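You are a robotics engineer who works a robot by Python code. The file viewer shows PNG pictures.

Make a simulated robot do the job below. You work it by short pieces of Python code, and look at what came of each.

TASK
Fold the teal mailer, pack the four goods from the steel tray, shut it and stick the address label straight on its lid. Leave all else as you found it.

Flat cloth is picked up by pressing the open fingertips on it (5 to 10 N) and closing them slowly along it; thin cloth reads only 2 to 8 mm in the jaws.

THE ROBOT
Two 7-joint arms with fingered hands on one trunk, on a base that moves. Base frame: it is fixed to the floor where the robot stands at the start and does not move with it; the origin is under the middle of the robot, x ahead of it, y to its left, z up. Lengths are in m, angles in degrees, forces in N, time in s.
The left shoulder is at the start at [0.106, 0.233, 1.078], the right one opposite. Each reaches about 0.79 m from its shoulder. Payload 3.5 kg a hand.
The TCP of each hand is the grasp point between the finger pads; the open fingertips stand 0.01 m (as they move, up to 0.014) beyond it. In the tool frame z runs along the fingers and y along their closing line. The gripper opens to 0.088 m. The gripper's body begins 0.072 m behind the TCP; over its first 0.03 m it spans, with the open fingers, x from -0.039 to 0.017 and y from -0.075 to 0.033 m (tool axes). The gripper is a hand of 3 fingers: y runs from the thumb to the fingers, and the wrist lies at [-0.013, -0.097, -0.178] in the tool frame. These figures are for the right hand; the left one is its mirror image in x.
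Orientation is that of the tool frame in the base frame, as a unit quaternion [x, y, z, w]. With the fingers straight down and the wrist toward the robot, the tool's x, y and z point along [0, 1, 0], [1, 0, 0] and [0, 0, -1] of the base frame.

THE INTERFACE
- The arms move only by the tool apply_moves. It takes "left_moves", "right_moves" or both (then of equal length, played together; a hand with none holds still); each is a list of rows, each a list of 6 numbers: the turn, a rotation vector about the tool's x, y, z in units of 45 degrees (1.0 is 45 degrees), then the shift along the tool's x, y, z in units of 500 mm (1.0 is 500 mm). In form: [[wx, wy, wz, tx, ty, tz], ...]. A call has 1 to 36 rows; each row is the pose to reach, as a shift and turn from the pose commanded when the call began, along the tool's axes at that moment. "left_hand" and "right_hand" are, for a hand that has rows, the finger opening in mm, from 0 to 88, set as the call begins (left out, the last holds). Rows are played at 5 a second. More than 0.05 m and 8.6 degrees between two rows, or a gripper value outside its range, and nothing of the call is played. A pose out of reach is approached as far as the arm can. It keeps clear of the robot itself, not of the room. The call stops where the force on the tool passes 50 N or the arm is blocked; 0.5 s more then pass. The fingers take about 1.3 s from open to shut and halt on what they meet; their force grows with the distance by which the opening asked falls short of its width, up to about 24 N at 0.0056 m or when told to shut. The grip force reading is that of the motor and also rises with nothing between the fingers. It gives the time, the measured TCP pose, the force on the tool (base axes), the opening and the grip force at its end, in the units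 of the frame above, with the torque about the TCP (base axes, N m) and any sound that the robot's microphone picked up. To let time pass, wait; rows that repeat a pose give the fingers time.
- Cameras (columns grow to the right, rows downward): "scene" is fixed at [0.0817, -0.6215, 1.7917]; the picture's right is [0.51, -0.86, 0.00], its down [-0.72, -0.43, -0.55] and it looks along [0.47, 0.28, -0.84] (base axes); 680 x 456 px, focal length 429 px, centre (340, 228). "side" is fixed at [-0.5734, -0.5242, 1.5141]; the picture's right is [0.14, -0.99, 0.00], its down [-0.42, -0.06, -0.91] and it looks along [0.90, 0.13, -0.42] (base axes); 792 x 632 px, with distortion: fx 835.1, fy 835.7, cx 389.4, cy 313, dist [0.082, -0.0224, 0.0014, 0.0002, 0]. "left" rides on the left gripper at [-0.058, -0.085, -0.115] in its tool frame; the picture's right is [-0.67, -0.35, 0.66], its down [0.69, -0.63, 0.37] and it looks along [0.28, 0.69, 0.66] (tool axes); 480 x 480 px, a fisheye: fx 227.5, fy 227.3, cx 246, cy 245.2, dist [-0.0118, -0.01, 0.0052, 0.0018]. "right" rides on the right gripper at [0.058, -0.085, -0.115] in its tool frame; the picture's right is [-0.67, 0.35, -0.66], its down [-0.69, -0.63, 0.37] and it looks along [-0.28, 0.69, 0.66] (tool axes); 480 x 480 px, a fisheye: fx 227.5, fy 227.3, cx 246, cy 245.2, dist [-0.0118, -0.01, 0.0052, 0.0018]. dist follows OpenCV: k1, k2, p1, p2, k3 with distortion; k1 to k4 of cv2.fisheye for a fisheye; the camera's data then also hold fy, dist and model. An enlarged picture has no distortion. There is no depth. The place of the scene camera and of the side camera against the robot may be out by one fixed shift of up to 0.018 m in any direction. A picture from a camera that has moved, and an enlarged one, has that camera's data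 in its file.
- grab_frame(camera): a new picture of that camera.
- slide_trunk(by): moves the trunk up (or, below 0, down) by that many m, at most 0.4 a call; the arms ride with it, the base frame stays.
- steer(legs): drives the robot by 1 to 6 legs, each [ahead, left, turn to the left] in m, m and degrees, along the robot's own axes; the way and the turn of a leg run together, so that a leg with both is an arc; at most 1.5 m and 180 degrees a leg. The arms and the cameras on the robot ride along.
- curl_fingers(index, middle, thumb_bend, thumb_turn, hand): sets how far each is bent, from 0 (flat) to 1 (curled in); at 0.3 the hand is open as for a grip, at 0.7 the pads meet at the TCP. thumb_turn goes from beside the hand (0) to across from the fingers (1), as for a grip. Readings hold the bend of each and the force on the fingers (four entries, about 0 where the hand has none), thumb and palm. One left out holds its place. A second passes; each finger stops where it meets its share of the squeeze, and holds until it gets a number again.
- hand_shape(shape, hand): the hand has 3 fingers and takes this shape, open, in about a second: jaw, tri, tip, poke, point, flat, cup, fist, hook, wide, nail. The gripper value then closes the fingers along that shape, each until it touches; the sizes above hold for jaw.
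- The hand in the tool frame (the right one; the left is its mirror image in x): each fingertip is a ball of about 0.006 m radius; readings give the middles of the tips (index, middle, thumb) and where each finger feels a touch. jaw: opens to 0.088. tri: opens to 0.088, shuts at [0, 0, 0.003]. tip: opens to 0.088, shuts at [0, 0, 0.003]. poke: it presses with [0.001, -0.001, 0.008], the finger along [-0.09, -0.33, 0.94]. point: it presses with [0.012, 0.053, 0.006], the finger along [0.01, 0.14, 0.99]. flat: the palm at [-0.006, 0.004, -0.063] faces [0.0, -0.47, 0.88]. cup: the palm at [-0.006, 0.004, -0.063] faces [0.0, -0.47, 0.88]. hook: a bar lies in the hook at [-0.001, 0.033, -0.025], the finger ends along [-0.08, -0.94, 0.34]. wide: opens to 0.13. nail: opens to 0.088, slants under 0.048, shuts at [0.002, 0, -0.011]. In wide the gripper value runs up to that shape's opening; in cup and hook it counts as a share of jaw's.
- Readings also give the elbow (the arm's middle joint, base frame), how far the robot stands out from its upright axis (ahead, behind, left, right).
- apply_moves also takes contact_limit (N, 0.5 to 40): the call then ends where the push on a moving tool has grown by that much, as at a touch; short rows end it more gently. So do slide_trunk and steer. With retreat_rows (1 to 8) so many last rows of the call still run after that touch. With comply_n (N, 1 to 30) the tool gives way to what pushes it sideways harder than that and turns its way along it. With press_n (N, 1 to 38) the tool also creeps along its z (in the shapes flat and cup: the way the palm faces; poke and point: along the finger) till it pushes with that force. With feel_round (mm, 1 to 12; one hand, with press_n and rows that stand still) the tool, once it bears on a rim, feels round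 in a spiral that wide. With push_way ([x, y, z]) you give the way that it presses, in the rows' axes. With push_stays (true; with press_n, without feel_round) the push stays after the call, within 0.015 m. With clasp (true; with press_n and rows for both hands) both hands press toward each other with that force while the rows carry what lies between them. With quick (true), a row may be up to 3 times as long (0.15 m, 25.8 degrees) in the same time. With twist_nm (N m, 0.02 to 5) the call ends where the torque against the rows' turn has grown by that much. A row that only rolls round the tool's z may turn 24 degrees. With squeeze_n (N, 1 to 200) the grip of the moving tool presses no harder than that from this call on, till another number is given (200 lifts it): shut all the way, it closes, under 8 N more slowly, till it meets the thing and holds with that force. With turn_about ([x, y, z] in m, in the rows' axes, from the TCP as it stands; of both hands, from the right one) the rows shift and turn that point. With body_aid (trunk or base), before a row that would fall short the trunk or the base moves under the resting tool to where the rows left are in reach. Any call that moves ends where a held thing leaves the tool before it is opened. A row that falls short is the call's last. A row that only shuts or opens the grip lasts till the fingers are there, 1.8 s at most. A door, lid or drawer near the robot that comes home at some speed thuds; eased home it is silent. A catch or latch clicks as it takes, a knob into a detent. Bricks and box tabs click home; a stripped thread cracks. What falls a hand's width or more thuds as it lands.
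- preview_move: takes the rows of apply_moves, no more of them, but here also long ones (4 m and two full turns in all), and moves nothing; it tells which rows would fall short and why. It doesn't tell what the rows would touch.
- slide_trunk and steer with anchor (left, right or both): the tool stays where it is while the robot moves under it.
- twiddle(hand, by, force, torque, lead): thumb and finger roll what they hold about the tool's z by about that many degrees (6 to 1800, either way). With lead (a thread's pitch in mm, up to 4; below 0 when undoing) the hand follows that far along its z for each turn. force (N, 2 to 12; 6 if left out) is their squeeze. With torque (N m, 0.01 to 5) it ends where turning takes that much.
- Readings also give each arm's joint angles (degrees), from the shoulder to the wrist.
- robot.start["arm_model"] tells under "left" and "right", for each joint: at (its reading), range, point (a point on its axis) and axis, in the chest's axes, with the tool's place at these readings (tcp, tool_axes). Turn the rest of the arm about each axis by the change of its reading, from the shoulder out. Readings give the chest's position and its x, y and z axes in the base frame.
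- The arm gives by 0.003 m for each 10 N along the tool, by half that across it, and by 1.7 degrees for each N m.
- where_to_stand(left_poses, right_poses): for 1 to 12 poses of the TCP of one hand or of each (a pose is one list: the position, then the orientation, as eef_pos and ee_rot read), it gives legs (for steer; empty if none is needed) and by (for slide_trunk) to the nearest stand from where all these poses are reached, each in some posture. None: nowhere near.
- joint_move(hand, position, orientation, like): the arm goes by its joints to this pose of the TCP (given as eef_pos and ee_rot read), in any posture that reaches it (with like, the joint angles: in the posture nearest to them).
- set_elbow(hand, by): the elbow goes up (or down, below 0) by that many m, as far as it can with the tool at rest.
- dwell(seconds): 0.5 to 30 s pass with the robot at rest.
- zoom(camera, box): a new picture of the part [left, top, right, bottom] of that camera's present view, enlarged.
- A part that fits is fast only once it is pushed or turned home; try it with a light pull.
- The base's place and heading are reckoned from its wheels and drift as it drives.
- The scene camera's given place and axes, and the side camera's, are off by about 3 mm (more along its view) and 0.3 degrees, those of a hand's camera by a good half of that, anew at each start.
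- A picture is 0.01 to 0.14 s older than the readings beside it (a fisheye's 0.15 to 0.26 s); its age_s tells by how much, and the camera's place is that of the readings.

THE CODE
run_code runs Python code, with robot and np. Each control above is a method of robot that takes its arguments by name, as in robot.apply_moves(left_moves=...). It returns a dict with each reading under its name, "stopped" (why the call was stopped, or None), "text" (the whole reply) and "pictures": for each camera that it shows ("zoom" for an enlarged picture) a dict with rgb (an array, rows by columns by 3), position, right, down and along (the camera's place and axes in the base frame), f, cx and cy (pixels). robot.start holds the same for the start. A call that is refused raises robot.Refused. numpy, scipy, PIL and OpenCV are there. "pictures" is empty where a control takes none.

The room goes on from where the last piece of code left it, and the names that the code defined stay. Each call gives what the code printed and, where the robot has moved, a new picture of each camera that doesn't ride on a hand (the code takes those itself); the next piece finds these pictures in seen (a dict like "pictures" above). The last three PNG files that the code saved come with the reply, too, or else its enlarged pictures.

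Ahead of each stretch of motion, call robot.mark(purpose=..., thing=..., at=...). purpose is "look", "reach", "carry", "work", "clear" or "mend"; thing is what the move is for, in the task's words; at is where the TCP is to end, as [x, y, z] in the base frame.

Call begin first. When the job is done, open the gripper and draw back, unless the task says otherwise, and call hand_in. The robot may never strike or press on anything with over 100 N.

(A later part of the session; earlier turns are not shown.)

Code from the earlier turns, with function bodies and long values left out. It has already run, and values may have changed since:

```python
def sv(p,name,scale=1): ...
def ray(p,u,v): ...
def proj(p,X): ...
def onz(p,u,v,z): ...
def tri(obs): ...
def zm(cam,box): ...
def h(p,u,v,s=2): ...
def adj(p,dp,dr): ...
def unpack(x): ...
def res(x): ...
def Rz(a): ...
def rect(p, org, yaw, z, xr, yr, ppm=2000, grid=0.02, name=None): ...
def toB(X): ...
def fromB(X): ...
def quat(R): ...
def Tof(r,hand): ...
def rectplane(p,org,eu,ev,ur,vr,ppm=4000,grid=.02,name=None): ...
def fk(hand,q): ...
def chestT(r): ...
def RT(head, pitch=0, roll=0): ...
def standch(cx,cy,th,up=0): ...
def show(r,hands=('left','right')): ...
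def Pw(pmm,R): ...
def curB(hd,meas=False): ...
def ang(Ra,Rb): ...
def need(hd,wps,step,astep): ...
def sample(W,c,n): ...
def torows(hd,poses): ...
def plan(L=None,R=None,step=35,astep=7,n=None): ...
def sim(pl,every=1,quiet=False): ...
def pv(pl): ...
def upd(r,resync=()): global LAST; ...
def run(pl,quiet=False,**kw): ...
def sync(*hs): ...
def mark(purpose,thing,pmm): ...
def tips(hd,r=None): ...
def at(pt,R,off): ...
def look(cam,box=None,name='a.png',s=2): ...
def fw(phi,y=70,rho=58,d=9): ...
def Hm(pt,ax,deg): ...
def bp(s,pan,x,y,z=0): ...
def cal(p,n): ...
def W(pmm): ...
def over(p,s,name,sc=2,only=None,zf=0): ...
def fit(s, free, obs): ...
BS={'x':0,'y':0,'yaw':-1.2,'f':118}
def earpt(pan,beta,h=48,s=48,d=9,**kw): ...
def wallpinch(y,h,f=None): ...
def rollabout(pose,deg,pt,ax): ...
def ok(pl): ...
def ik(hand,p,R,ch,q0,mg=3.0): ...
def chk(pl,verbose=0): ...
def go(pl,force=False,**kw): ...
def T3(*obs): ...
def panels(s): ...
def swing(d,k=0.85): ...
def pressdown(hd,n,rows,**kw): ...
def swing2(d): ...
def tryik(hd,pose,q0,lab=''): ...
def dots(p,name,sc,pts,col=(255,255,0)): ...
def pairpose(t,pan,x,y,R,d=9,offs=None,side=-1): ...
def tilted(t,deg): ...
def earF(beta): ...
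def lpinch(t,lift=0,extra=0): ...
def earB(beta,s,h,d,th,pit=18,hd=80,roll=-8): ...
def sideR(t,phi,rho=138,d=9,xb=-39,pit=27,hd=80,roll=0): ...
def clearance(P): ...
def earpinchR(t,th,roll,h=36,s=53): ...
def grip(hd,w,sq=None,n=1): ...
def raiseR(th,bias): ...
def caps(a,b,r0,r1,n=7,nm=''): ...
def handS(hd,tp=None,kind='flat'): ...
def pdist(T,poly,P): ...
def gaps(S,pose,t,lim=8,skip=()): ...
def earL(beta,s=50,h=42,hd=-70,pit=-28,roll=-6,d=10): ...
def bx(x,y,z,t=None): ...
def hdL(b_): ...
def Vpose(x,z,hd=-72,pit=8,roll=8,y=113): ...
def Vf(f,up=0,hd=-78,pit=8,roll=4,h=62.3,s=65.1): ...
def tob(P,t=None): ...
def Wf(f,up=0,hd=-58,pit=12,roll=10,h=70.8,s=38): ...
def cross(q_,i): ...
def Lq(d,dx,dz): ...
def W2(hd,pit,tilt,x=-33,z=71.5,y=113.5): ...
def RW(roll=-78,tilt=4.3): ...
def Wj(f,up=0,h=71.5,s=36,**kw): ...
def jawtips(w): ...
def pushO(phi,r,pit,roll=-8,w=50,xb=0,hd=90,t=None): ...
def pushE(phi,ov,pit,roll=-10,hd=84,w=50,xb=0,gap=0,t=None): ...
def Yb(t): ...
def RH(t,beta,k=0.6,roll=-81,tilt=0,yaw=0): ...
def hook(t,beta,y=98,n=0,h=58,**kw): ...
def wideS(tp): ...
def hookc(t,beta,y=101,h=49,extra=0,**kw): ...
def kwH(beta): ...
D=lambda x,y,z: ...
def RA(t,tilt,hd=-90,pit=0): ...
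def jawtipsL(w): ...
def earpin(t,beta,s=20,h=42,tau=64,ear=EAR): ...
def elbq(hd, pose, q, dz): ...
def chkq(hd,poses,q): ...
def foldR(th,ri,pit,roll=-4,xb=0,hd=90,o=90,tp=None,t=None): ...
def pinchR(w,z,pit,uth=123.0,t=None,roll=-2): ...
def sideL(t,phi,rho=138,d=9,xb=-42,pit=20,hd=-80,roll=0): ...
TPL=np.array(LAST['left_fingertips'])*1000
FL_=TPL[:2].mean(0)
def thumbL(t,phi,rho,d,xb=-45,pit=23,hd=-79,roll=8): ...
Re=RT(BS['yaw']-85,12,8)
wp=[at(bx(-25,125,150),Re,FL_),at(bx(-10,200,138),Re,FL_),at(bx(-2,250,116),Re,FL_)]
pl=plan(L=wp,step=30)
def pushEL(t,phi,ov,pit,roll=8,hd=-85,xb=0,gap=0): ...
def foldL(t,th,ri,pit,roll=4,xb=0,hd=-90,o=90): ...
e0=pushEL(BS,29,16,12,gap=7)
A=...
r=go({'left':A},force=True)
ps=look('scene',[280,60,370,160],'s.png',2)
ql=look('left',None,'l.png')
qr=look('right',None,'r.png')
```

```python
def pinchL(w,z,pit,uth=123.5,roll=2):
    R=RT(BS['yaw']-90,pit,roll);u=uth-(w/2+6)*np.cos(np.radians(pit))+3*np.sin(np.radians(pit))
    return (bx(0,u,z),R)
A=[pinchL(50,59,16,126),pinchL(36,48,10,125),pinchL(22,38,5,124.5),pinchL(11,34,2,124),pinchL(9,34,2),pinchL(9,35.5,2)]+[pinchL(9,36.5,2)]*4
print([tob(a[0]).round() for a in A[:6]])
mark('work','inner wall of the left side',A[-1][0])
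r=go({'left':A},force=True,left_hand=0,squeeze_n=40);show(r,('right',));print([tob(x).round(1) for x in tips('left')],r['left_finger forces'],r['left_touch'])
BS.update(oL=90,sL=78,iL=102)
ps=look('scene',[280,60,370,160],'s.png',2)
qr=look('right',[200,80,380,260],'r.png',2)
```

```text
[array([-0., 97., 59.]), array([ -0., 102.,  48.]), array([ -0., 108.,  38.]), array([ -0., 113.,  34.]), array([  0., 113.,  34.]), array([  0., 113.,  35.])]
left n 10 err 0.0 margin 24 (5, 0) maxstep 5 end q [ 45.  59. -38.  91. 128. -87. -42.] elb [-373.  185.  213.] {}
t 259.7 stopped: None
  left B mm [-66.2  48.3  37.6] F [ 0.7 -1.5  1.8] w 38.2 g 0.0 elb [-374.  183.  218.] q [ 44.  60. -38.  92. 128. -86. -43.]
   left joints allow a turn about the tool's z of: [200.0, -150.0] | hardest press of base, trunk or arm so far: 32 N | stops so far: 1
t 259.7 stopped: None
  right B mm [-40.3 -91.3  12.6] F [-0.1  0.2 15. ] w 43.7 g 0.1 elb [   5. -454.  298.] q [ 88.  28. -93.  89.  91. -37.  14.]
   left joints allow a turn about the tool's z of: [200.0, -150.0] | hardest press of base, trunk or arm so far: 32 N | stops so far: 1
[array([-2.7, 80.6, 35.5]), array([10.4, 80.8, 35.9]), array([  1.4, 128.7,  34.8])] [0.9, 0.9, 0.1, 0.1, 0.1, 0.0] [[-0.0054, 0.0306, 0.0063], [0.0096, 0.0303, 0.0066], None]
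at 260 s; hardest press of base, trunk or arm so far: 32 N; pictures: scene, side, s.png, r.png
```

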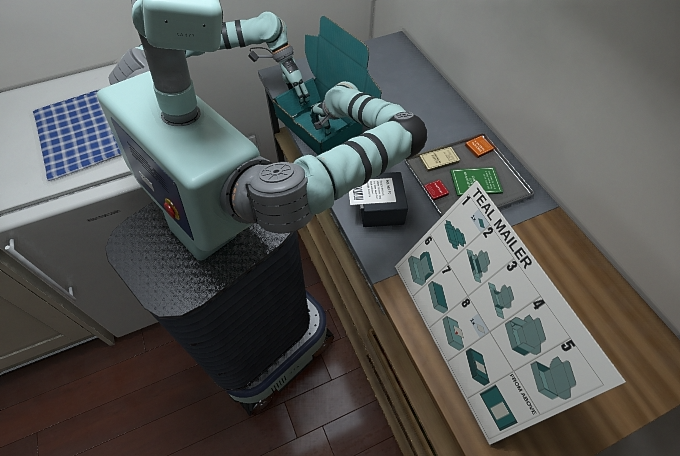

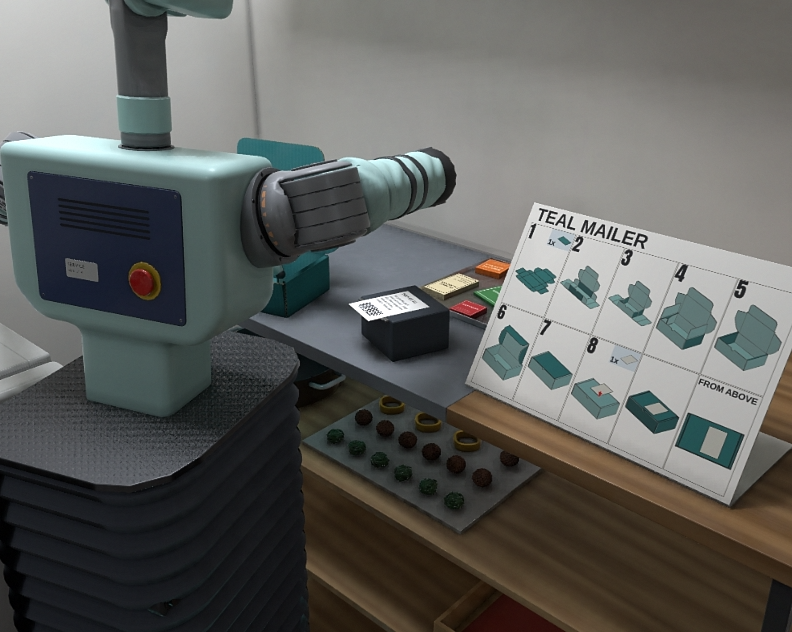

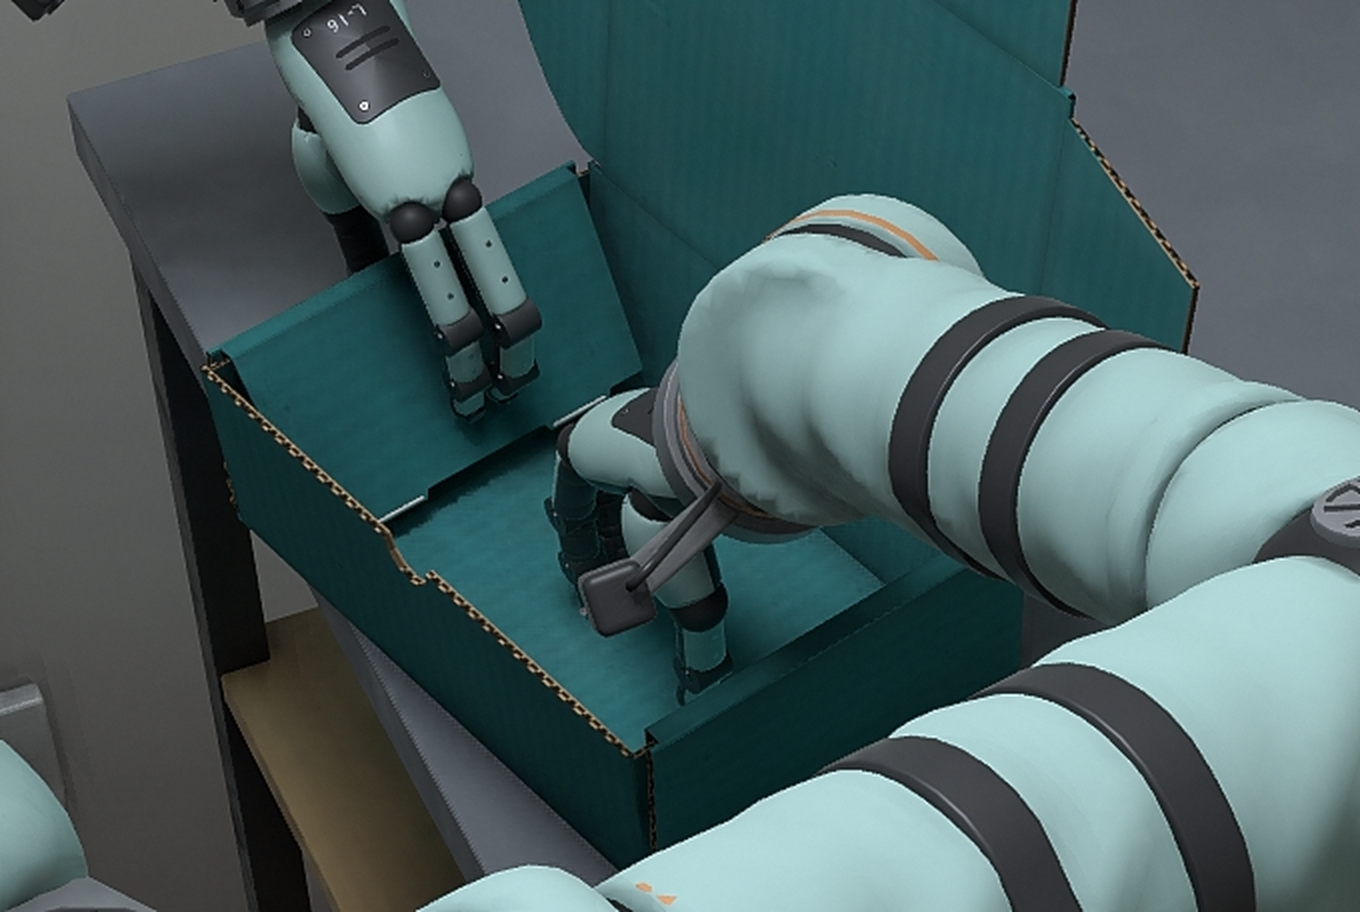

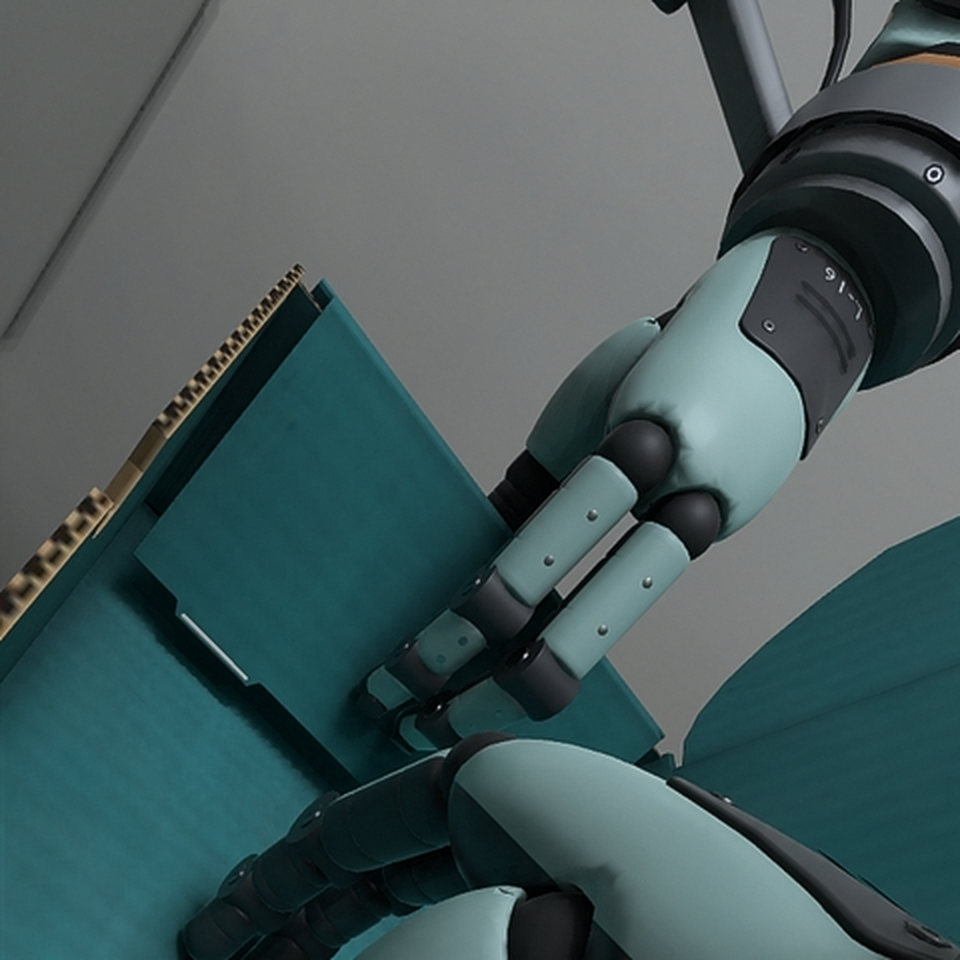

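```python
r=grip('left',0,40,n=1);show(r);print([tob(x).round(1) for x in tips('left')],r['left_touch'])
ps=look('scene',[280,60,370,160],'s.png',2)
qr=look('right',[200,80,380,260],'r.png',2)
```

```text
t 260.9 left w 25.2 [7.8, 1.6, 0.1, 0.0, 15.8, 0.0] None
t 260.9 stopped: None
  left B mm [-67.3  51.9  35. ] F [-1.4  6.4 -0.8] w 25.2 g 23.8 elb [-377.  184.  216.] q [ 44.  60. -38.  92. 128. -86. -43.]
  right B mm [-39.4 -89.7  12.4] F [ 1.1 -1.7 14.9] w 45.2 g 0.0 elb [   2. -456.  297.] q [ 88.  28. -93.  89.  91. -37.  14.]
   left joints allow a turn about the tool's z of: [200.0, -150.0] | hardest press of base, trunk or arm so far: 32 N | stops so far: 1
[array([-2.4, 94.5, 32.5]), array([11.7, 93.7, 33.9]), array([  2.2, 121.7,  34.7])] [[-0.0056, 0.0199, 0.0041], [0.0083, 0.0197, 0.0035], [-0.0007, -0.0008, 0.0]]
at 262 s; hardest press of base, trunk or arm so far: 32 N; pictures: scene, side, s.png, r.png
```

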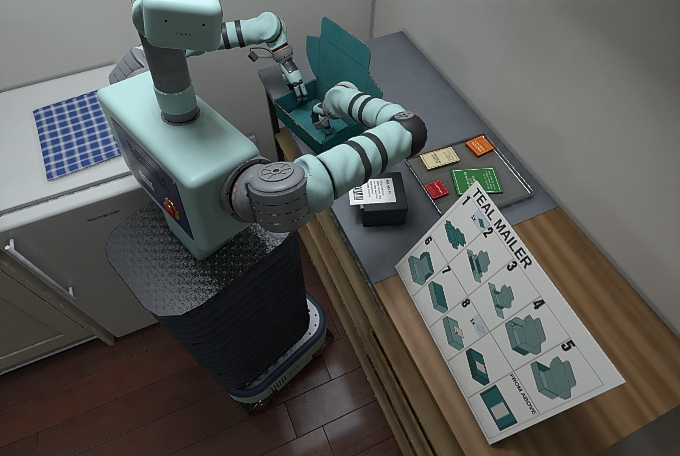

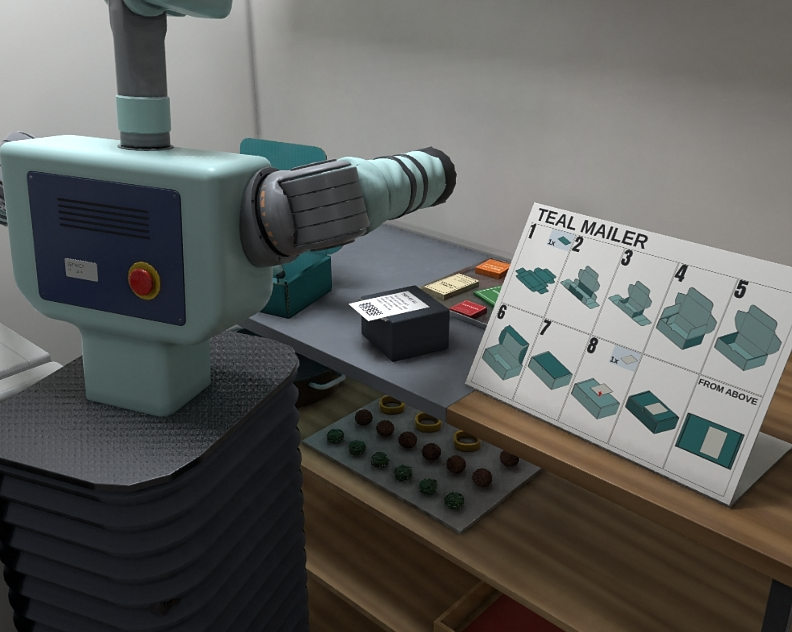

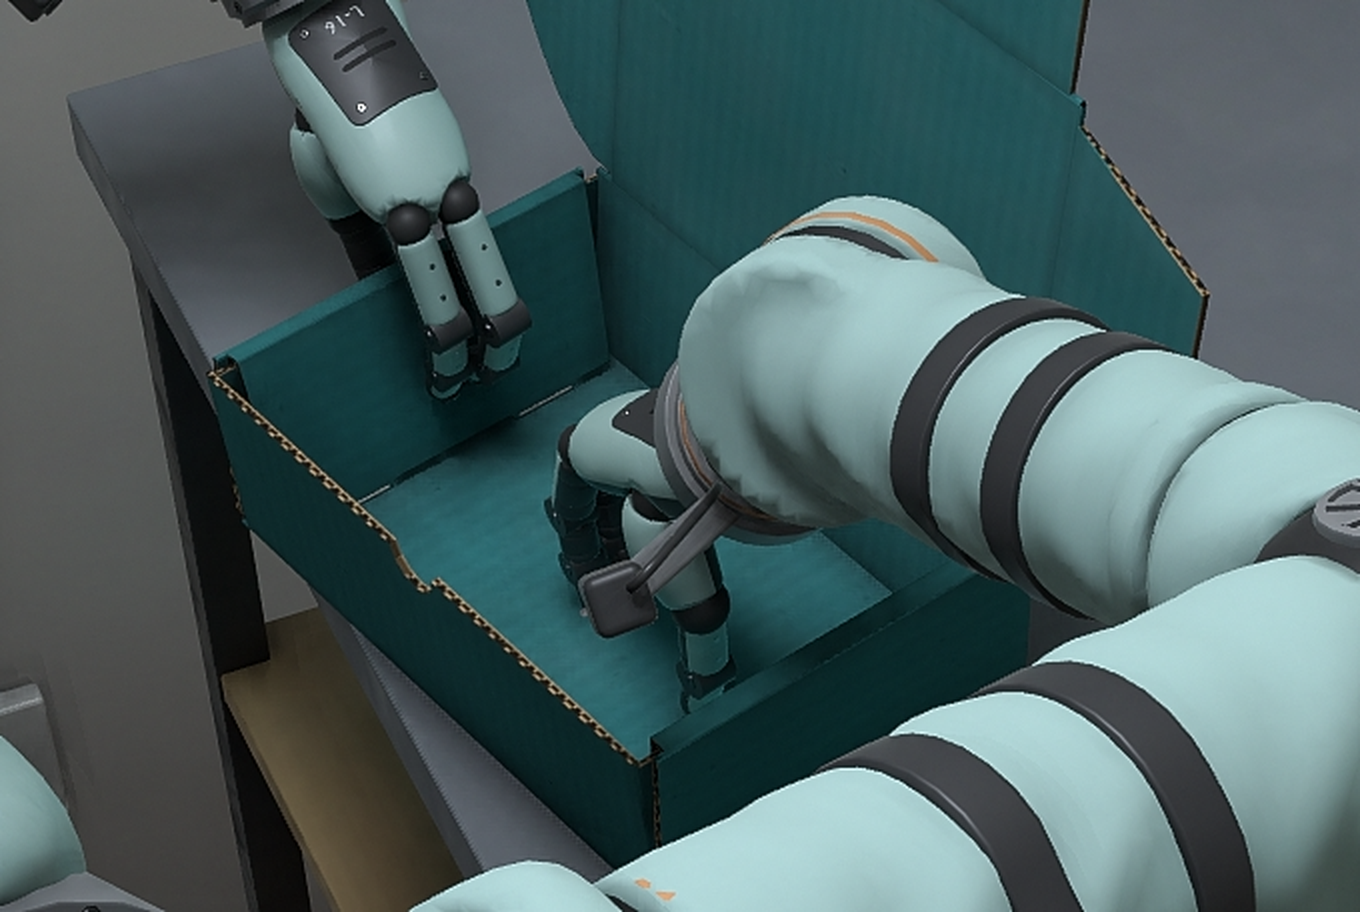

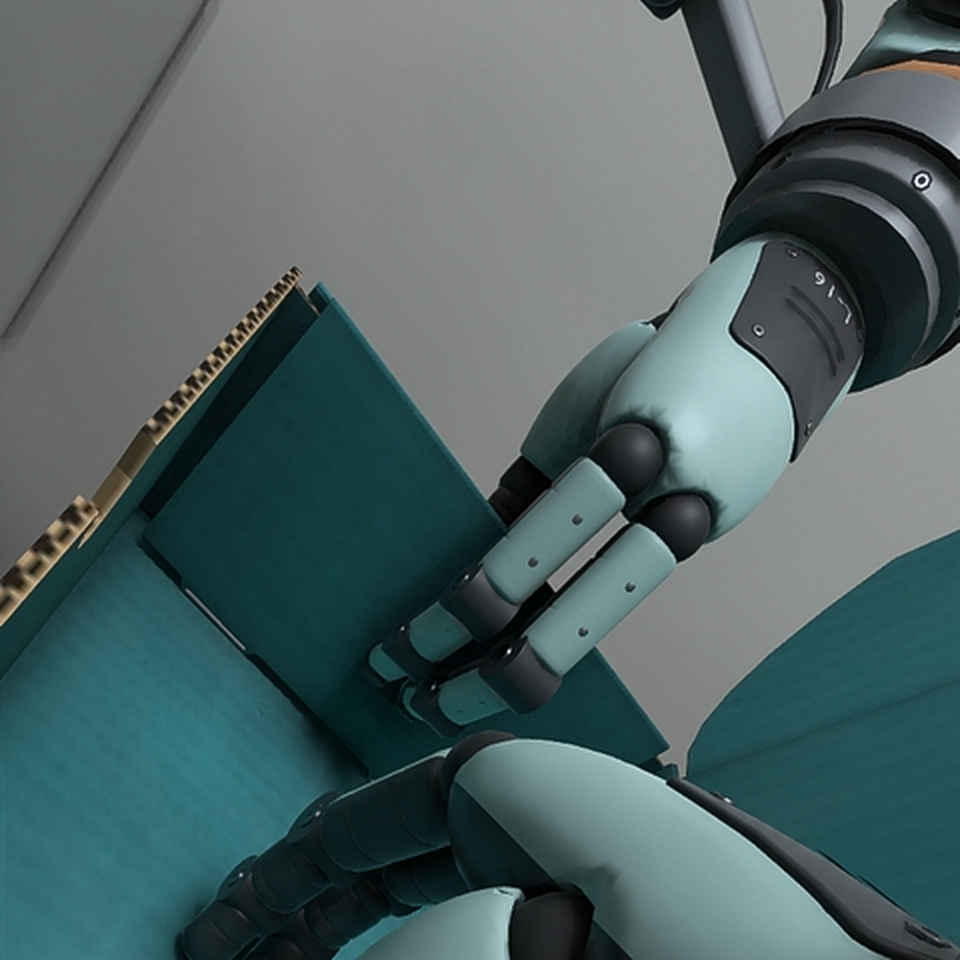

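```python
c=curB('left')
r=run({'left':[(c[0]+D(0,4,1),c[1])]+[(c[0]+D(0,7,1.5),c[1])]*4},left_hand=0,squeeze_n=40);show(r,('right',));print([tob(x).round(1) for x in tips('left')],r['left_finger forces'],r['left_touch'])
ps=look('scene',[280,60,370,160],'s.png',2)
qr=look('right',[200,80,380,260],'r.png',2)
```

```text
t 263.1 stopped: None
  left B mm [-68.4  54.6  36.2] F [-0.7  1.1 -3. ] w 12.4 g 23.6 elb [-379.  185.  219.] q [ 44.  60. -37.  92. 129. -86. -43.]
   left joints allow a turn about the tool's z of: [200.0, -150.0] | hardest press of base, trunk or arm so far: 32 N | stops so far: 1
t 263.1 stopped: None
  right B mm [-39.  -91.4  12.3] F [ 0.8 -2.1 14.8] w 43.7 g 0.0 elb [   1. -454.  297.] q [ 88.  28. -93.  89.  91. -37.  14.]
   left joints allow a turn about the tool's z of: [200.0, -150.0] | hardest press of base, trunk or arm so far: 32 N | stops so far: 1
[array([ -2.5, 103.4,  32.6]), array([ 11. , 101. ,  34.9]), array([  1.8, 118.4,  35.6])] [10.7, 4.8, 0.0, 0.1, 17.1, 0.0] [[-0.0038, 0.0151, 0.0027], [0.0101, 0.0159, 0.0016], [0.0, 0.006, 0.0011]]
at 263 s; hardest press of base, trunk or arm so far: 32 N; pictures: scene, side, s.png, r.png
```

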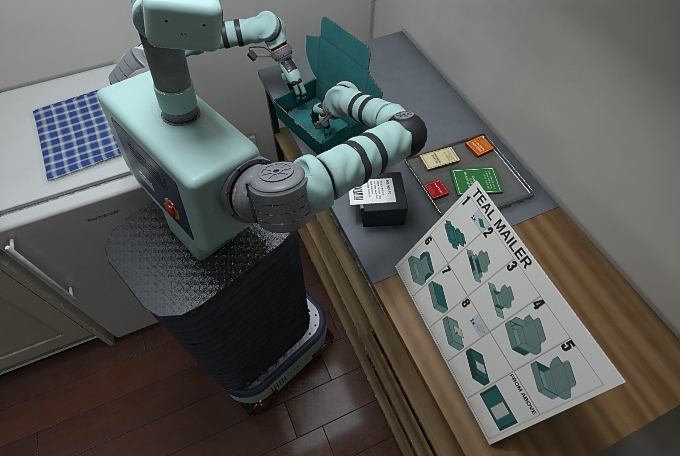

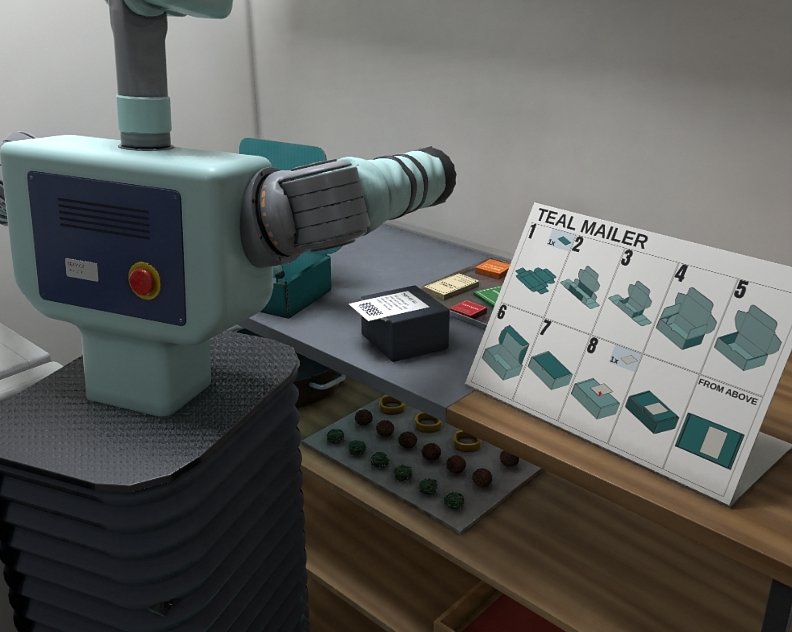

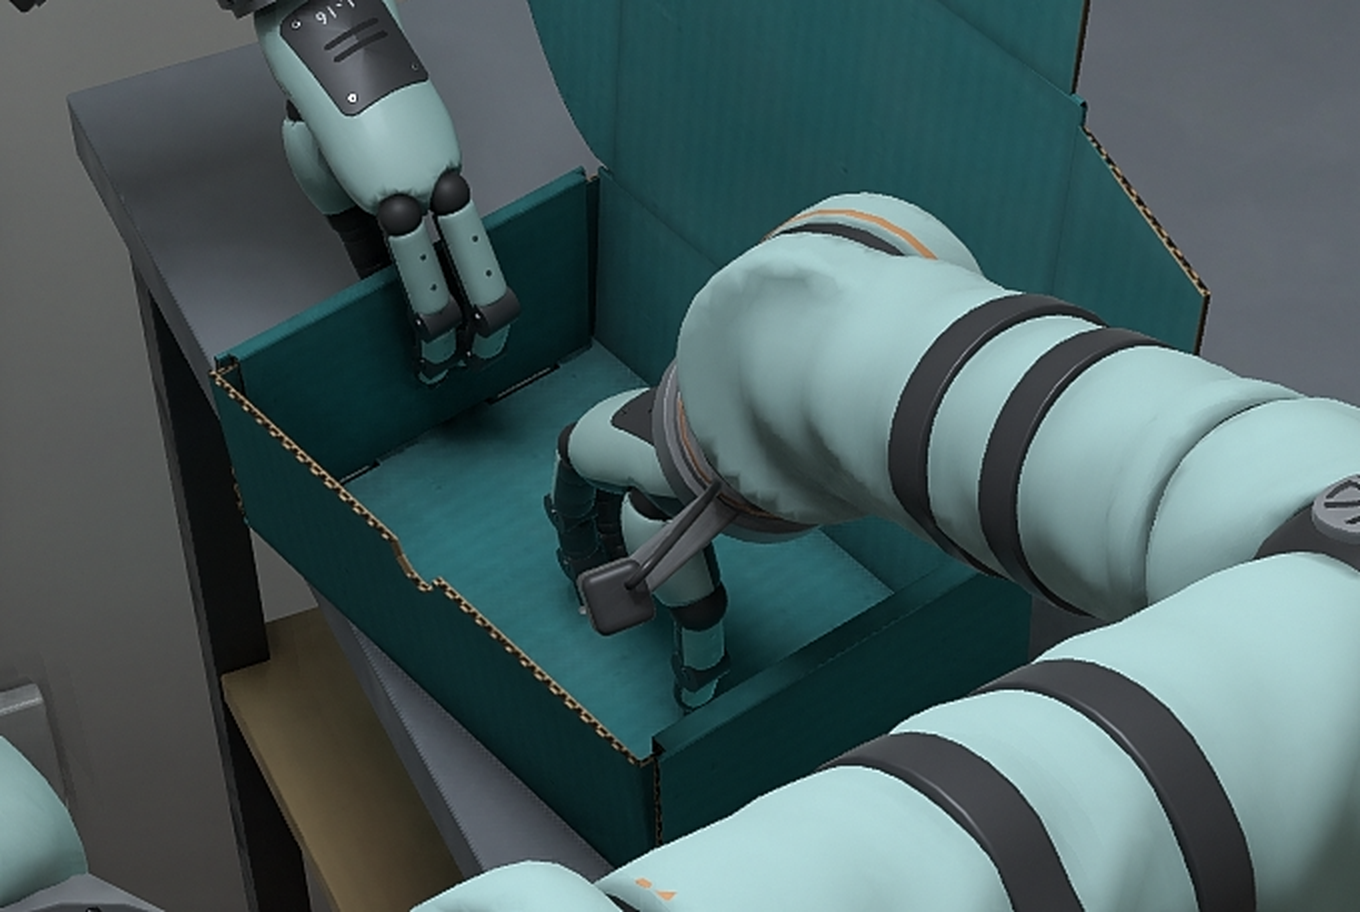

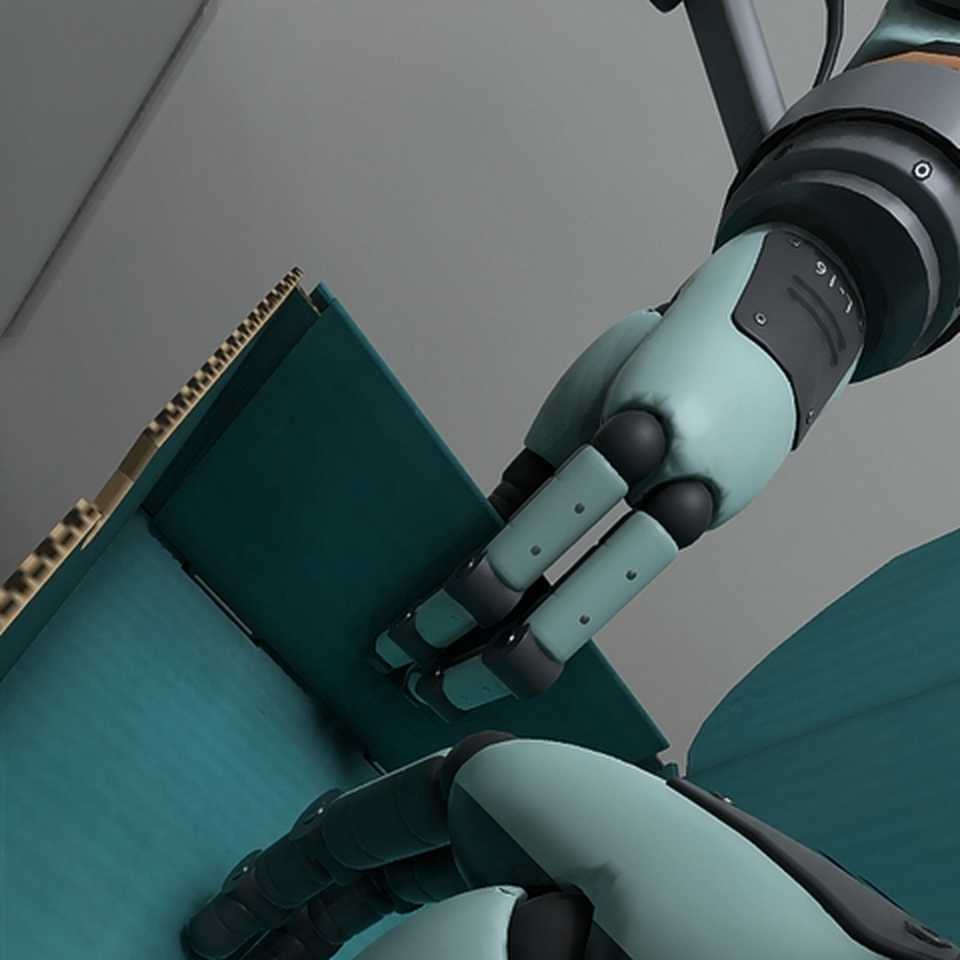

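```python
BS.update(x=-36.5,y=-65)
print([tob(x).round(1) for x in tips('left')])
Rp=RT(BS['yaw']-90,0,0);c=curB('left')
top=(bx(0,130.5,87),Rp)
pl=plan(L=[(bx(0,113,70),Rp),(bx(0,117,91),Rp),(bx(0,129,91),Rp),top],step=24);pl['left']=[(c[0]+D(0,-1,0),c[1]),(c[0]+D(0,-9,3),c[1])]+pl['left']
mark('work','top of the left side wall',top[0]-[0,0,4])
r=go(pl,left_hand=28);print([tob(x).round(1) for x in tips('left')],r['left_finger forces'])
z=look('scene',[292,72,322,102],'z.png',2)
ql=look('left',[170,190,330,350],'l.png',2)
qr=look('right',[200,80,380,260],'r.png',2)
```

```text
[array([ -3.3, 106.2,  32.6]), array([ 10.2, 103.8,  34.9]), array([  1. , 121.2,  35.6])]
left n 5 err 0.0 margin 29 (5, 4) maxstep 4 end q [ 51.  64. -39.  92. 135. -93. -36.] elb [-368.  195.  247.] {}
  ! left off by 2.9 mm 0.3 deg
t 264.7 stopped: None
  left B mm [-67.9  61.5  87.5] F [-0.1 -0.1  0. ] w 29.1 g 0.0 elb [-369.  194.  251.] q [ 51.  64. -39.  93. 136. -92. -36.]
   left joints allow a turn about the tool's z of: [60.0, -140.0] | hardest press of base, trunk or arm so far: 32 N | stops so far: 1
[array([ -2.5, 110.8,  84.6]), array([ 12.7, 109.3,  84.4]), array([  2.3, 151.5,  84.6])] [0.0, 0.0, 0.0, 0.1, 0.0, 0.0]
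at 265 s; hardest press of base, trunk or arm so far: 32 N; pictures: scene, side, z.png, l.png, r.png
```

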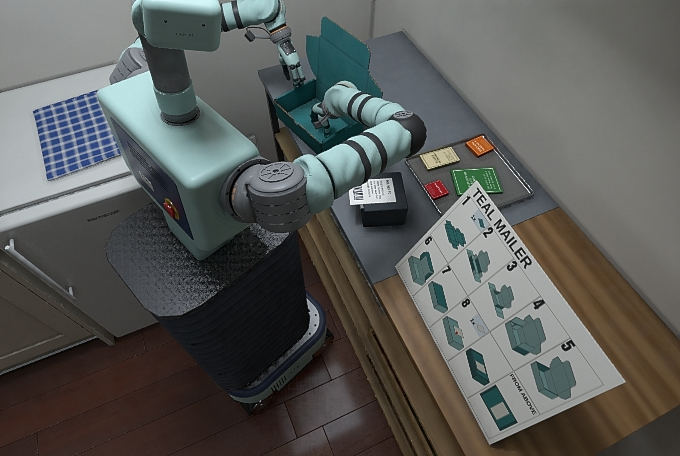

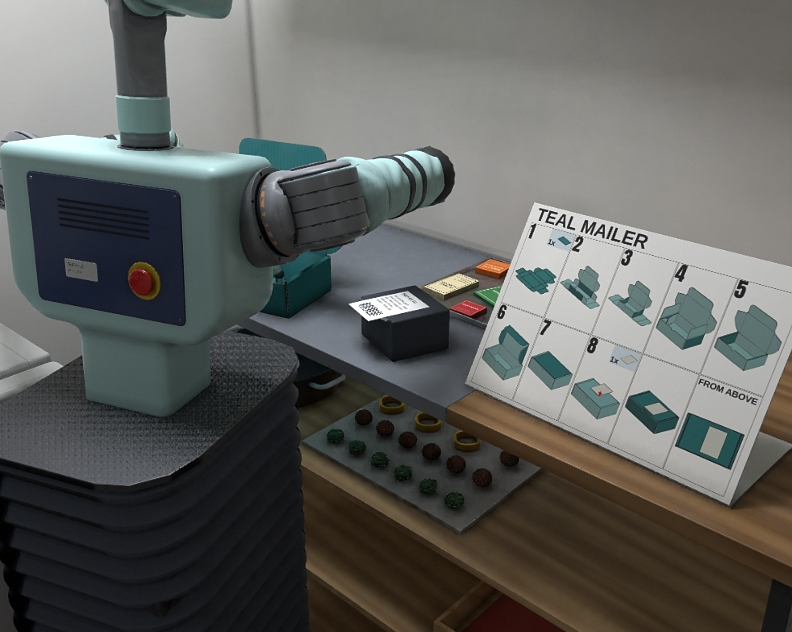

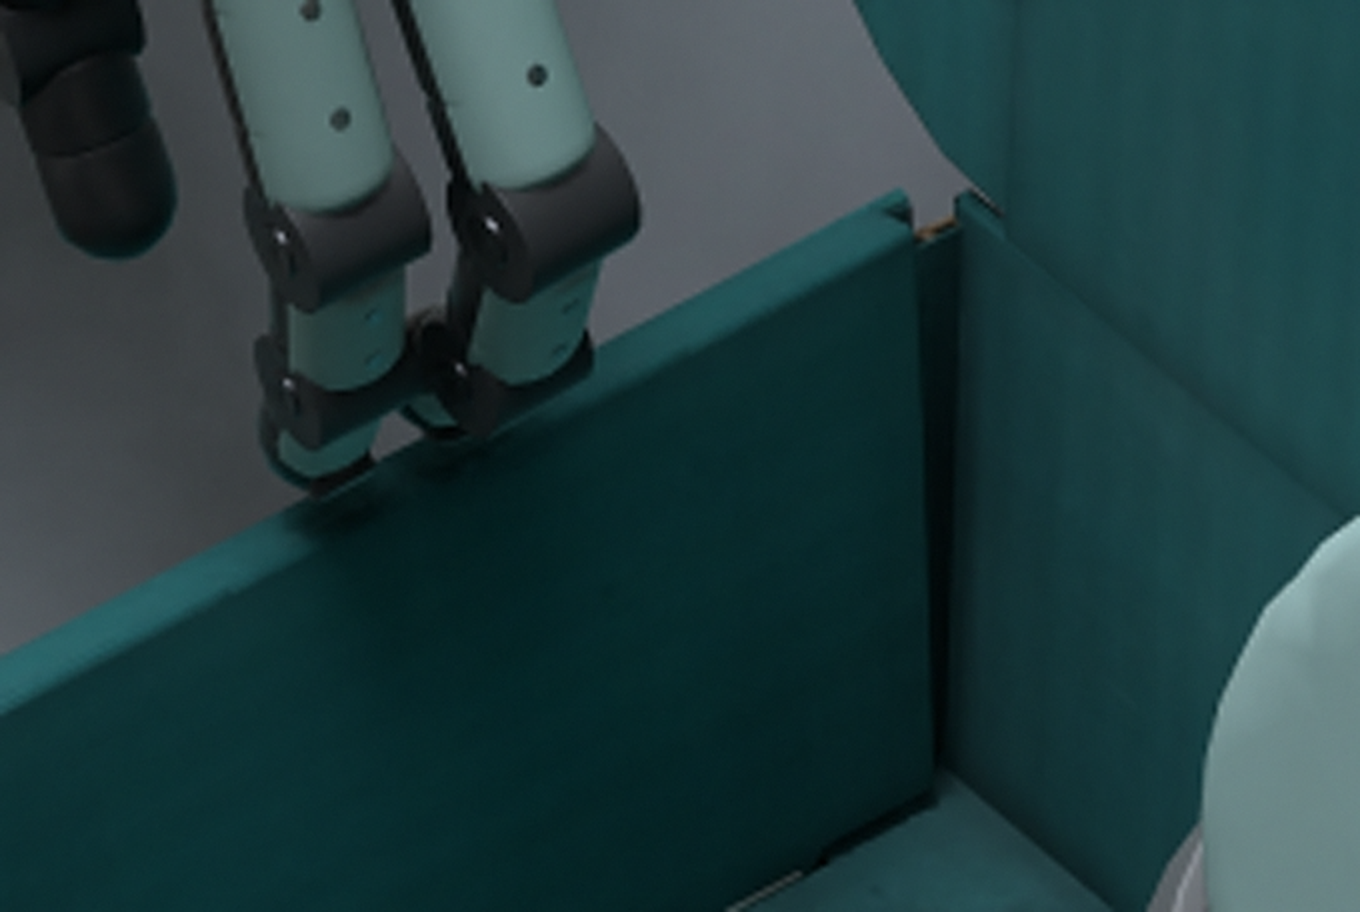

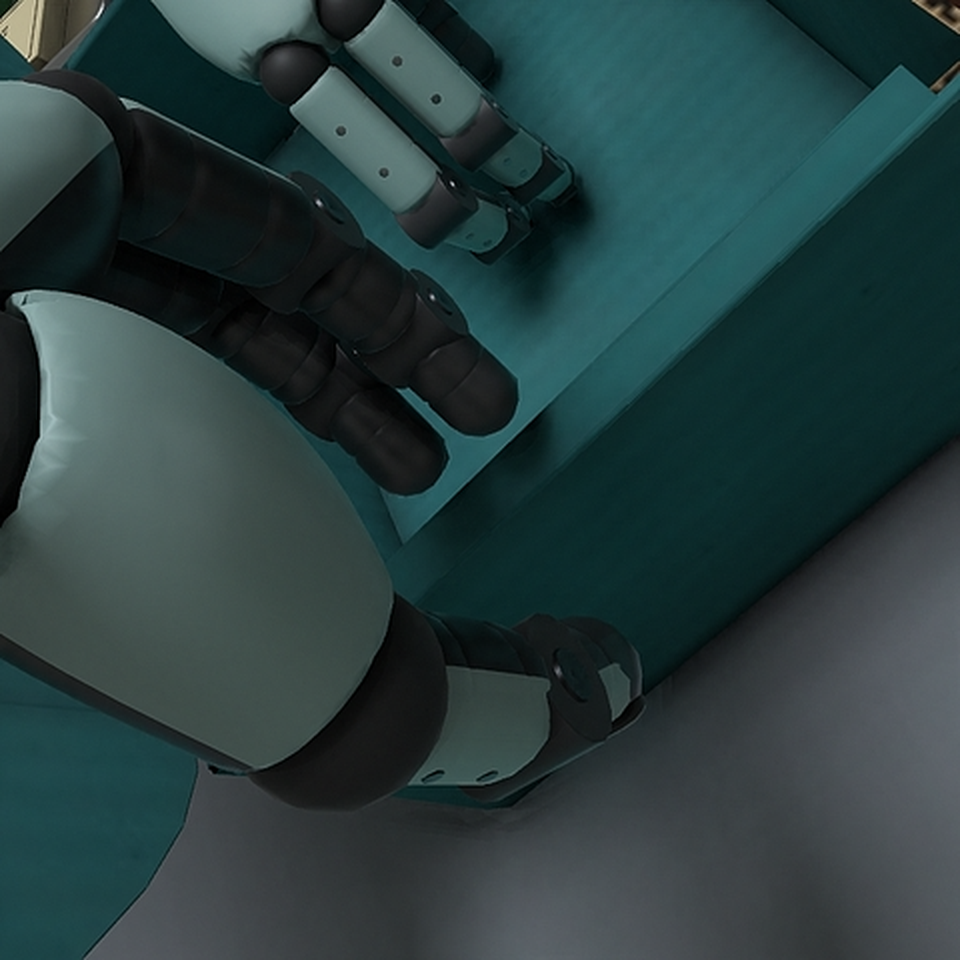

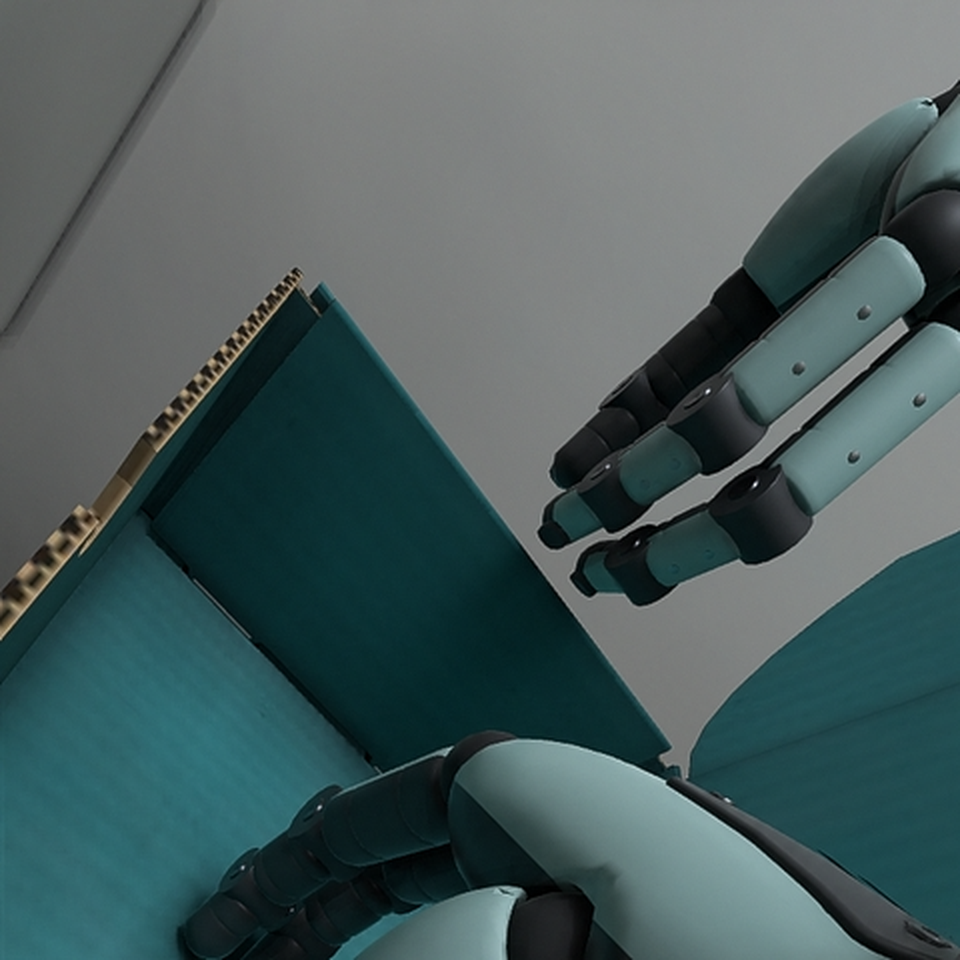

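```python
c=curB('left')
print(c[0], tob(c[0],BS) if True else None)
mark('work','left side wall of the mailer',c[0]+D(0,2,-8))
r=run({'left':[(c[0]+D(0,2,-1),c[1])]*7},press_n=20)
print(r['text'][:1500] if r else None)
zm('scene',[270,20,420,170]) if False else None
```

```text
[-70.7157  60.9347  87.    ] [  0.  130.5  87. ]
t 266.6 stopped: None
  left B mm [-70.1  62.4  80.8] F [ 0.  -1.4 20.7] w 27.9 g 0.0 elb [-373.  190.  246.] q [ 50.  63. -38.  91. 136. -92. -38.]
   left joints allow a turn about the tool's z of: [70.0, -140.0] | heard: click, click | hardest press of base, trunk or arm so far: 32 N | stops so far: 1
time: 266.6
left_eef_pos: [0.9289, 0.056, 0.9313]
left_ee_rot: [0.985, -0.17, 0.001, 0.009]
left_force: [-0.8, -1.2, 20.7]
left_mean force: [-0.78, -0.33, 18.1]
left_ft_torque: [-0.33, 0.28, -0.01]
left_gripper_width: 0.0279
left_grip_force: 0.0
left_shape: jaw
left_bend: [0.58, 0.57, 0.57, 1.0]
left_finger forces: [16.9, 4.0, 0.1, 0.1, 0.1, 0.1]
left_fingertips: [[-0.0044, 0.0187, 0.0032], [0.0087, 0.0201, 0.0025], [-0.0006, -0.0212, 0.0028]]
left_touch: [[-0.0089, 0.0195, 0.0102], [0.007, 0.019, 0.0106], -]
left_joint angles: [49.6, 63.3, -38.3, 91.4, 135.8, -92.3, -38.1]
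left_elbow: [0.7527, 0.3336, 1.096]
right_eef_pos: [0.8654, -0.0868, 0.8614]
right_ee_rot: [0.236, 0.972, 0.002, 0.003]
right_force: [0.0, 0.8, 13.5]
right_mean force: [1.39, 1.71, 13.07]
right_ft_torque: [0.13, 0.01, 0.0]
right_gripper_width: 0.0331
right_grip_force: 0.0
right_shape: jaw
right_bend: [0.57, 0.55, 0.57, 1.0]
right_finger forces: [7.2, 1.1, 0.0, 0.1, 4.4, 0.0]
right_fingertips: [[0.0045, 0.0214, 0.0025], [-0.0085, 0.0229, 0.0038], [0.0016, -0.0167, 0.0014]]
right_touch: [[0.0076, 0.0215, 0.0091], [-0.0052, 0.0218, 0.0087], [0.0043, -0.018, 0.0086]]
right_joint angles: [87.5, 27.4, -92.6, 88.5, 90.9, -36.4, 13.5]
right_elbow: [0.6912, -0.4075, 1.1456]
left joints allow a turn about the tool's z of: [70.0, -140.0]
trunk travel left (down, up): [-0.25, 0.204]
robot x, y, heading: [0.4111, -0.06, -15.1]
stands out: [0.552, 0.257, 0.545, 0.329]
chest position: [0.4127, -0.0614, 1.1729]
chest axes
at 267 s; hardest press of base, trunk or arm so far: 32 N; pictures: scene, side
```

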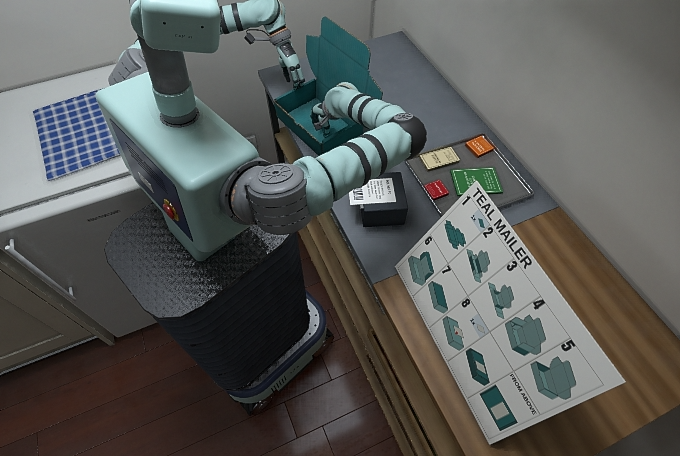

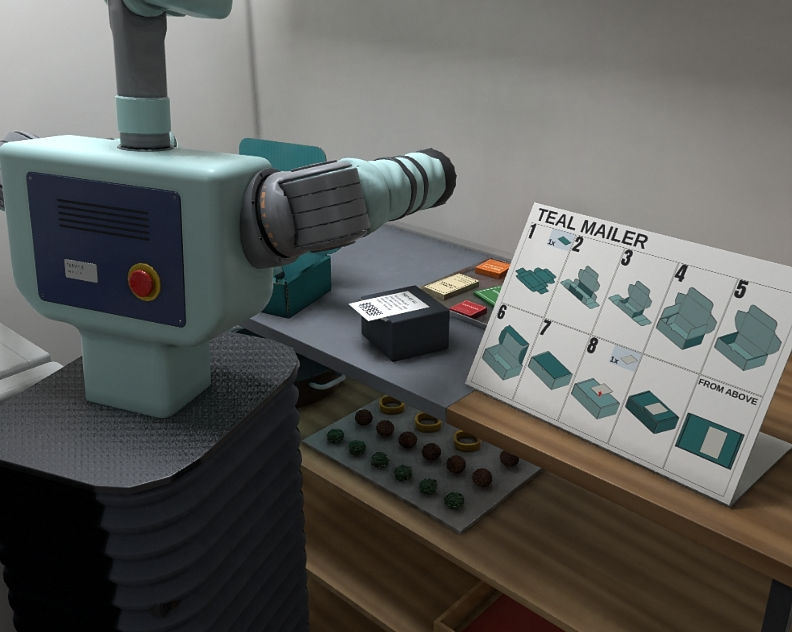

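```python
Zg=zm('scene',[410,120,540,220]); sv(Zg,'a.png')
Zg2=zm('side',[400,240,540,330]); sv(Zg2,'b.png')
Zc=zm('side',[465,290,785,490]); sv(Zc,'c.png')
print(Zg['rgb'].shape,Zg2['rgb'].shape)
```

```text
(456, 680, 3) (632, 792, 3)
at 267 s; hardest press of base, trunk or arm so far: 32 N; pictures: a.png, b.png, c.png
```

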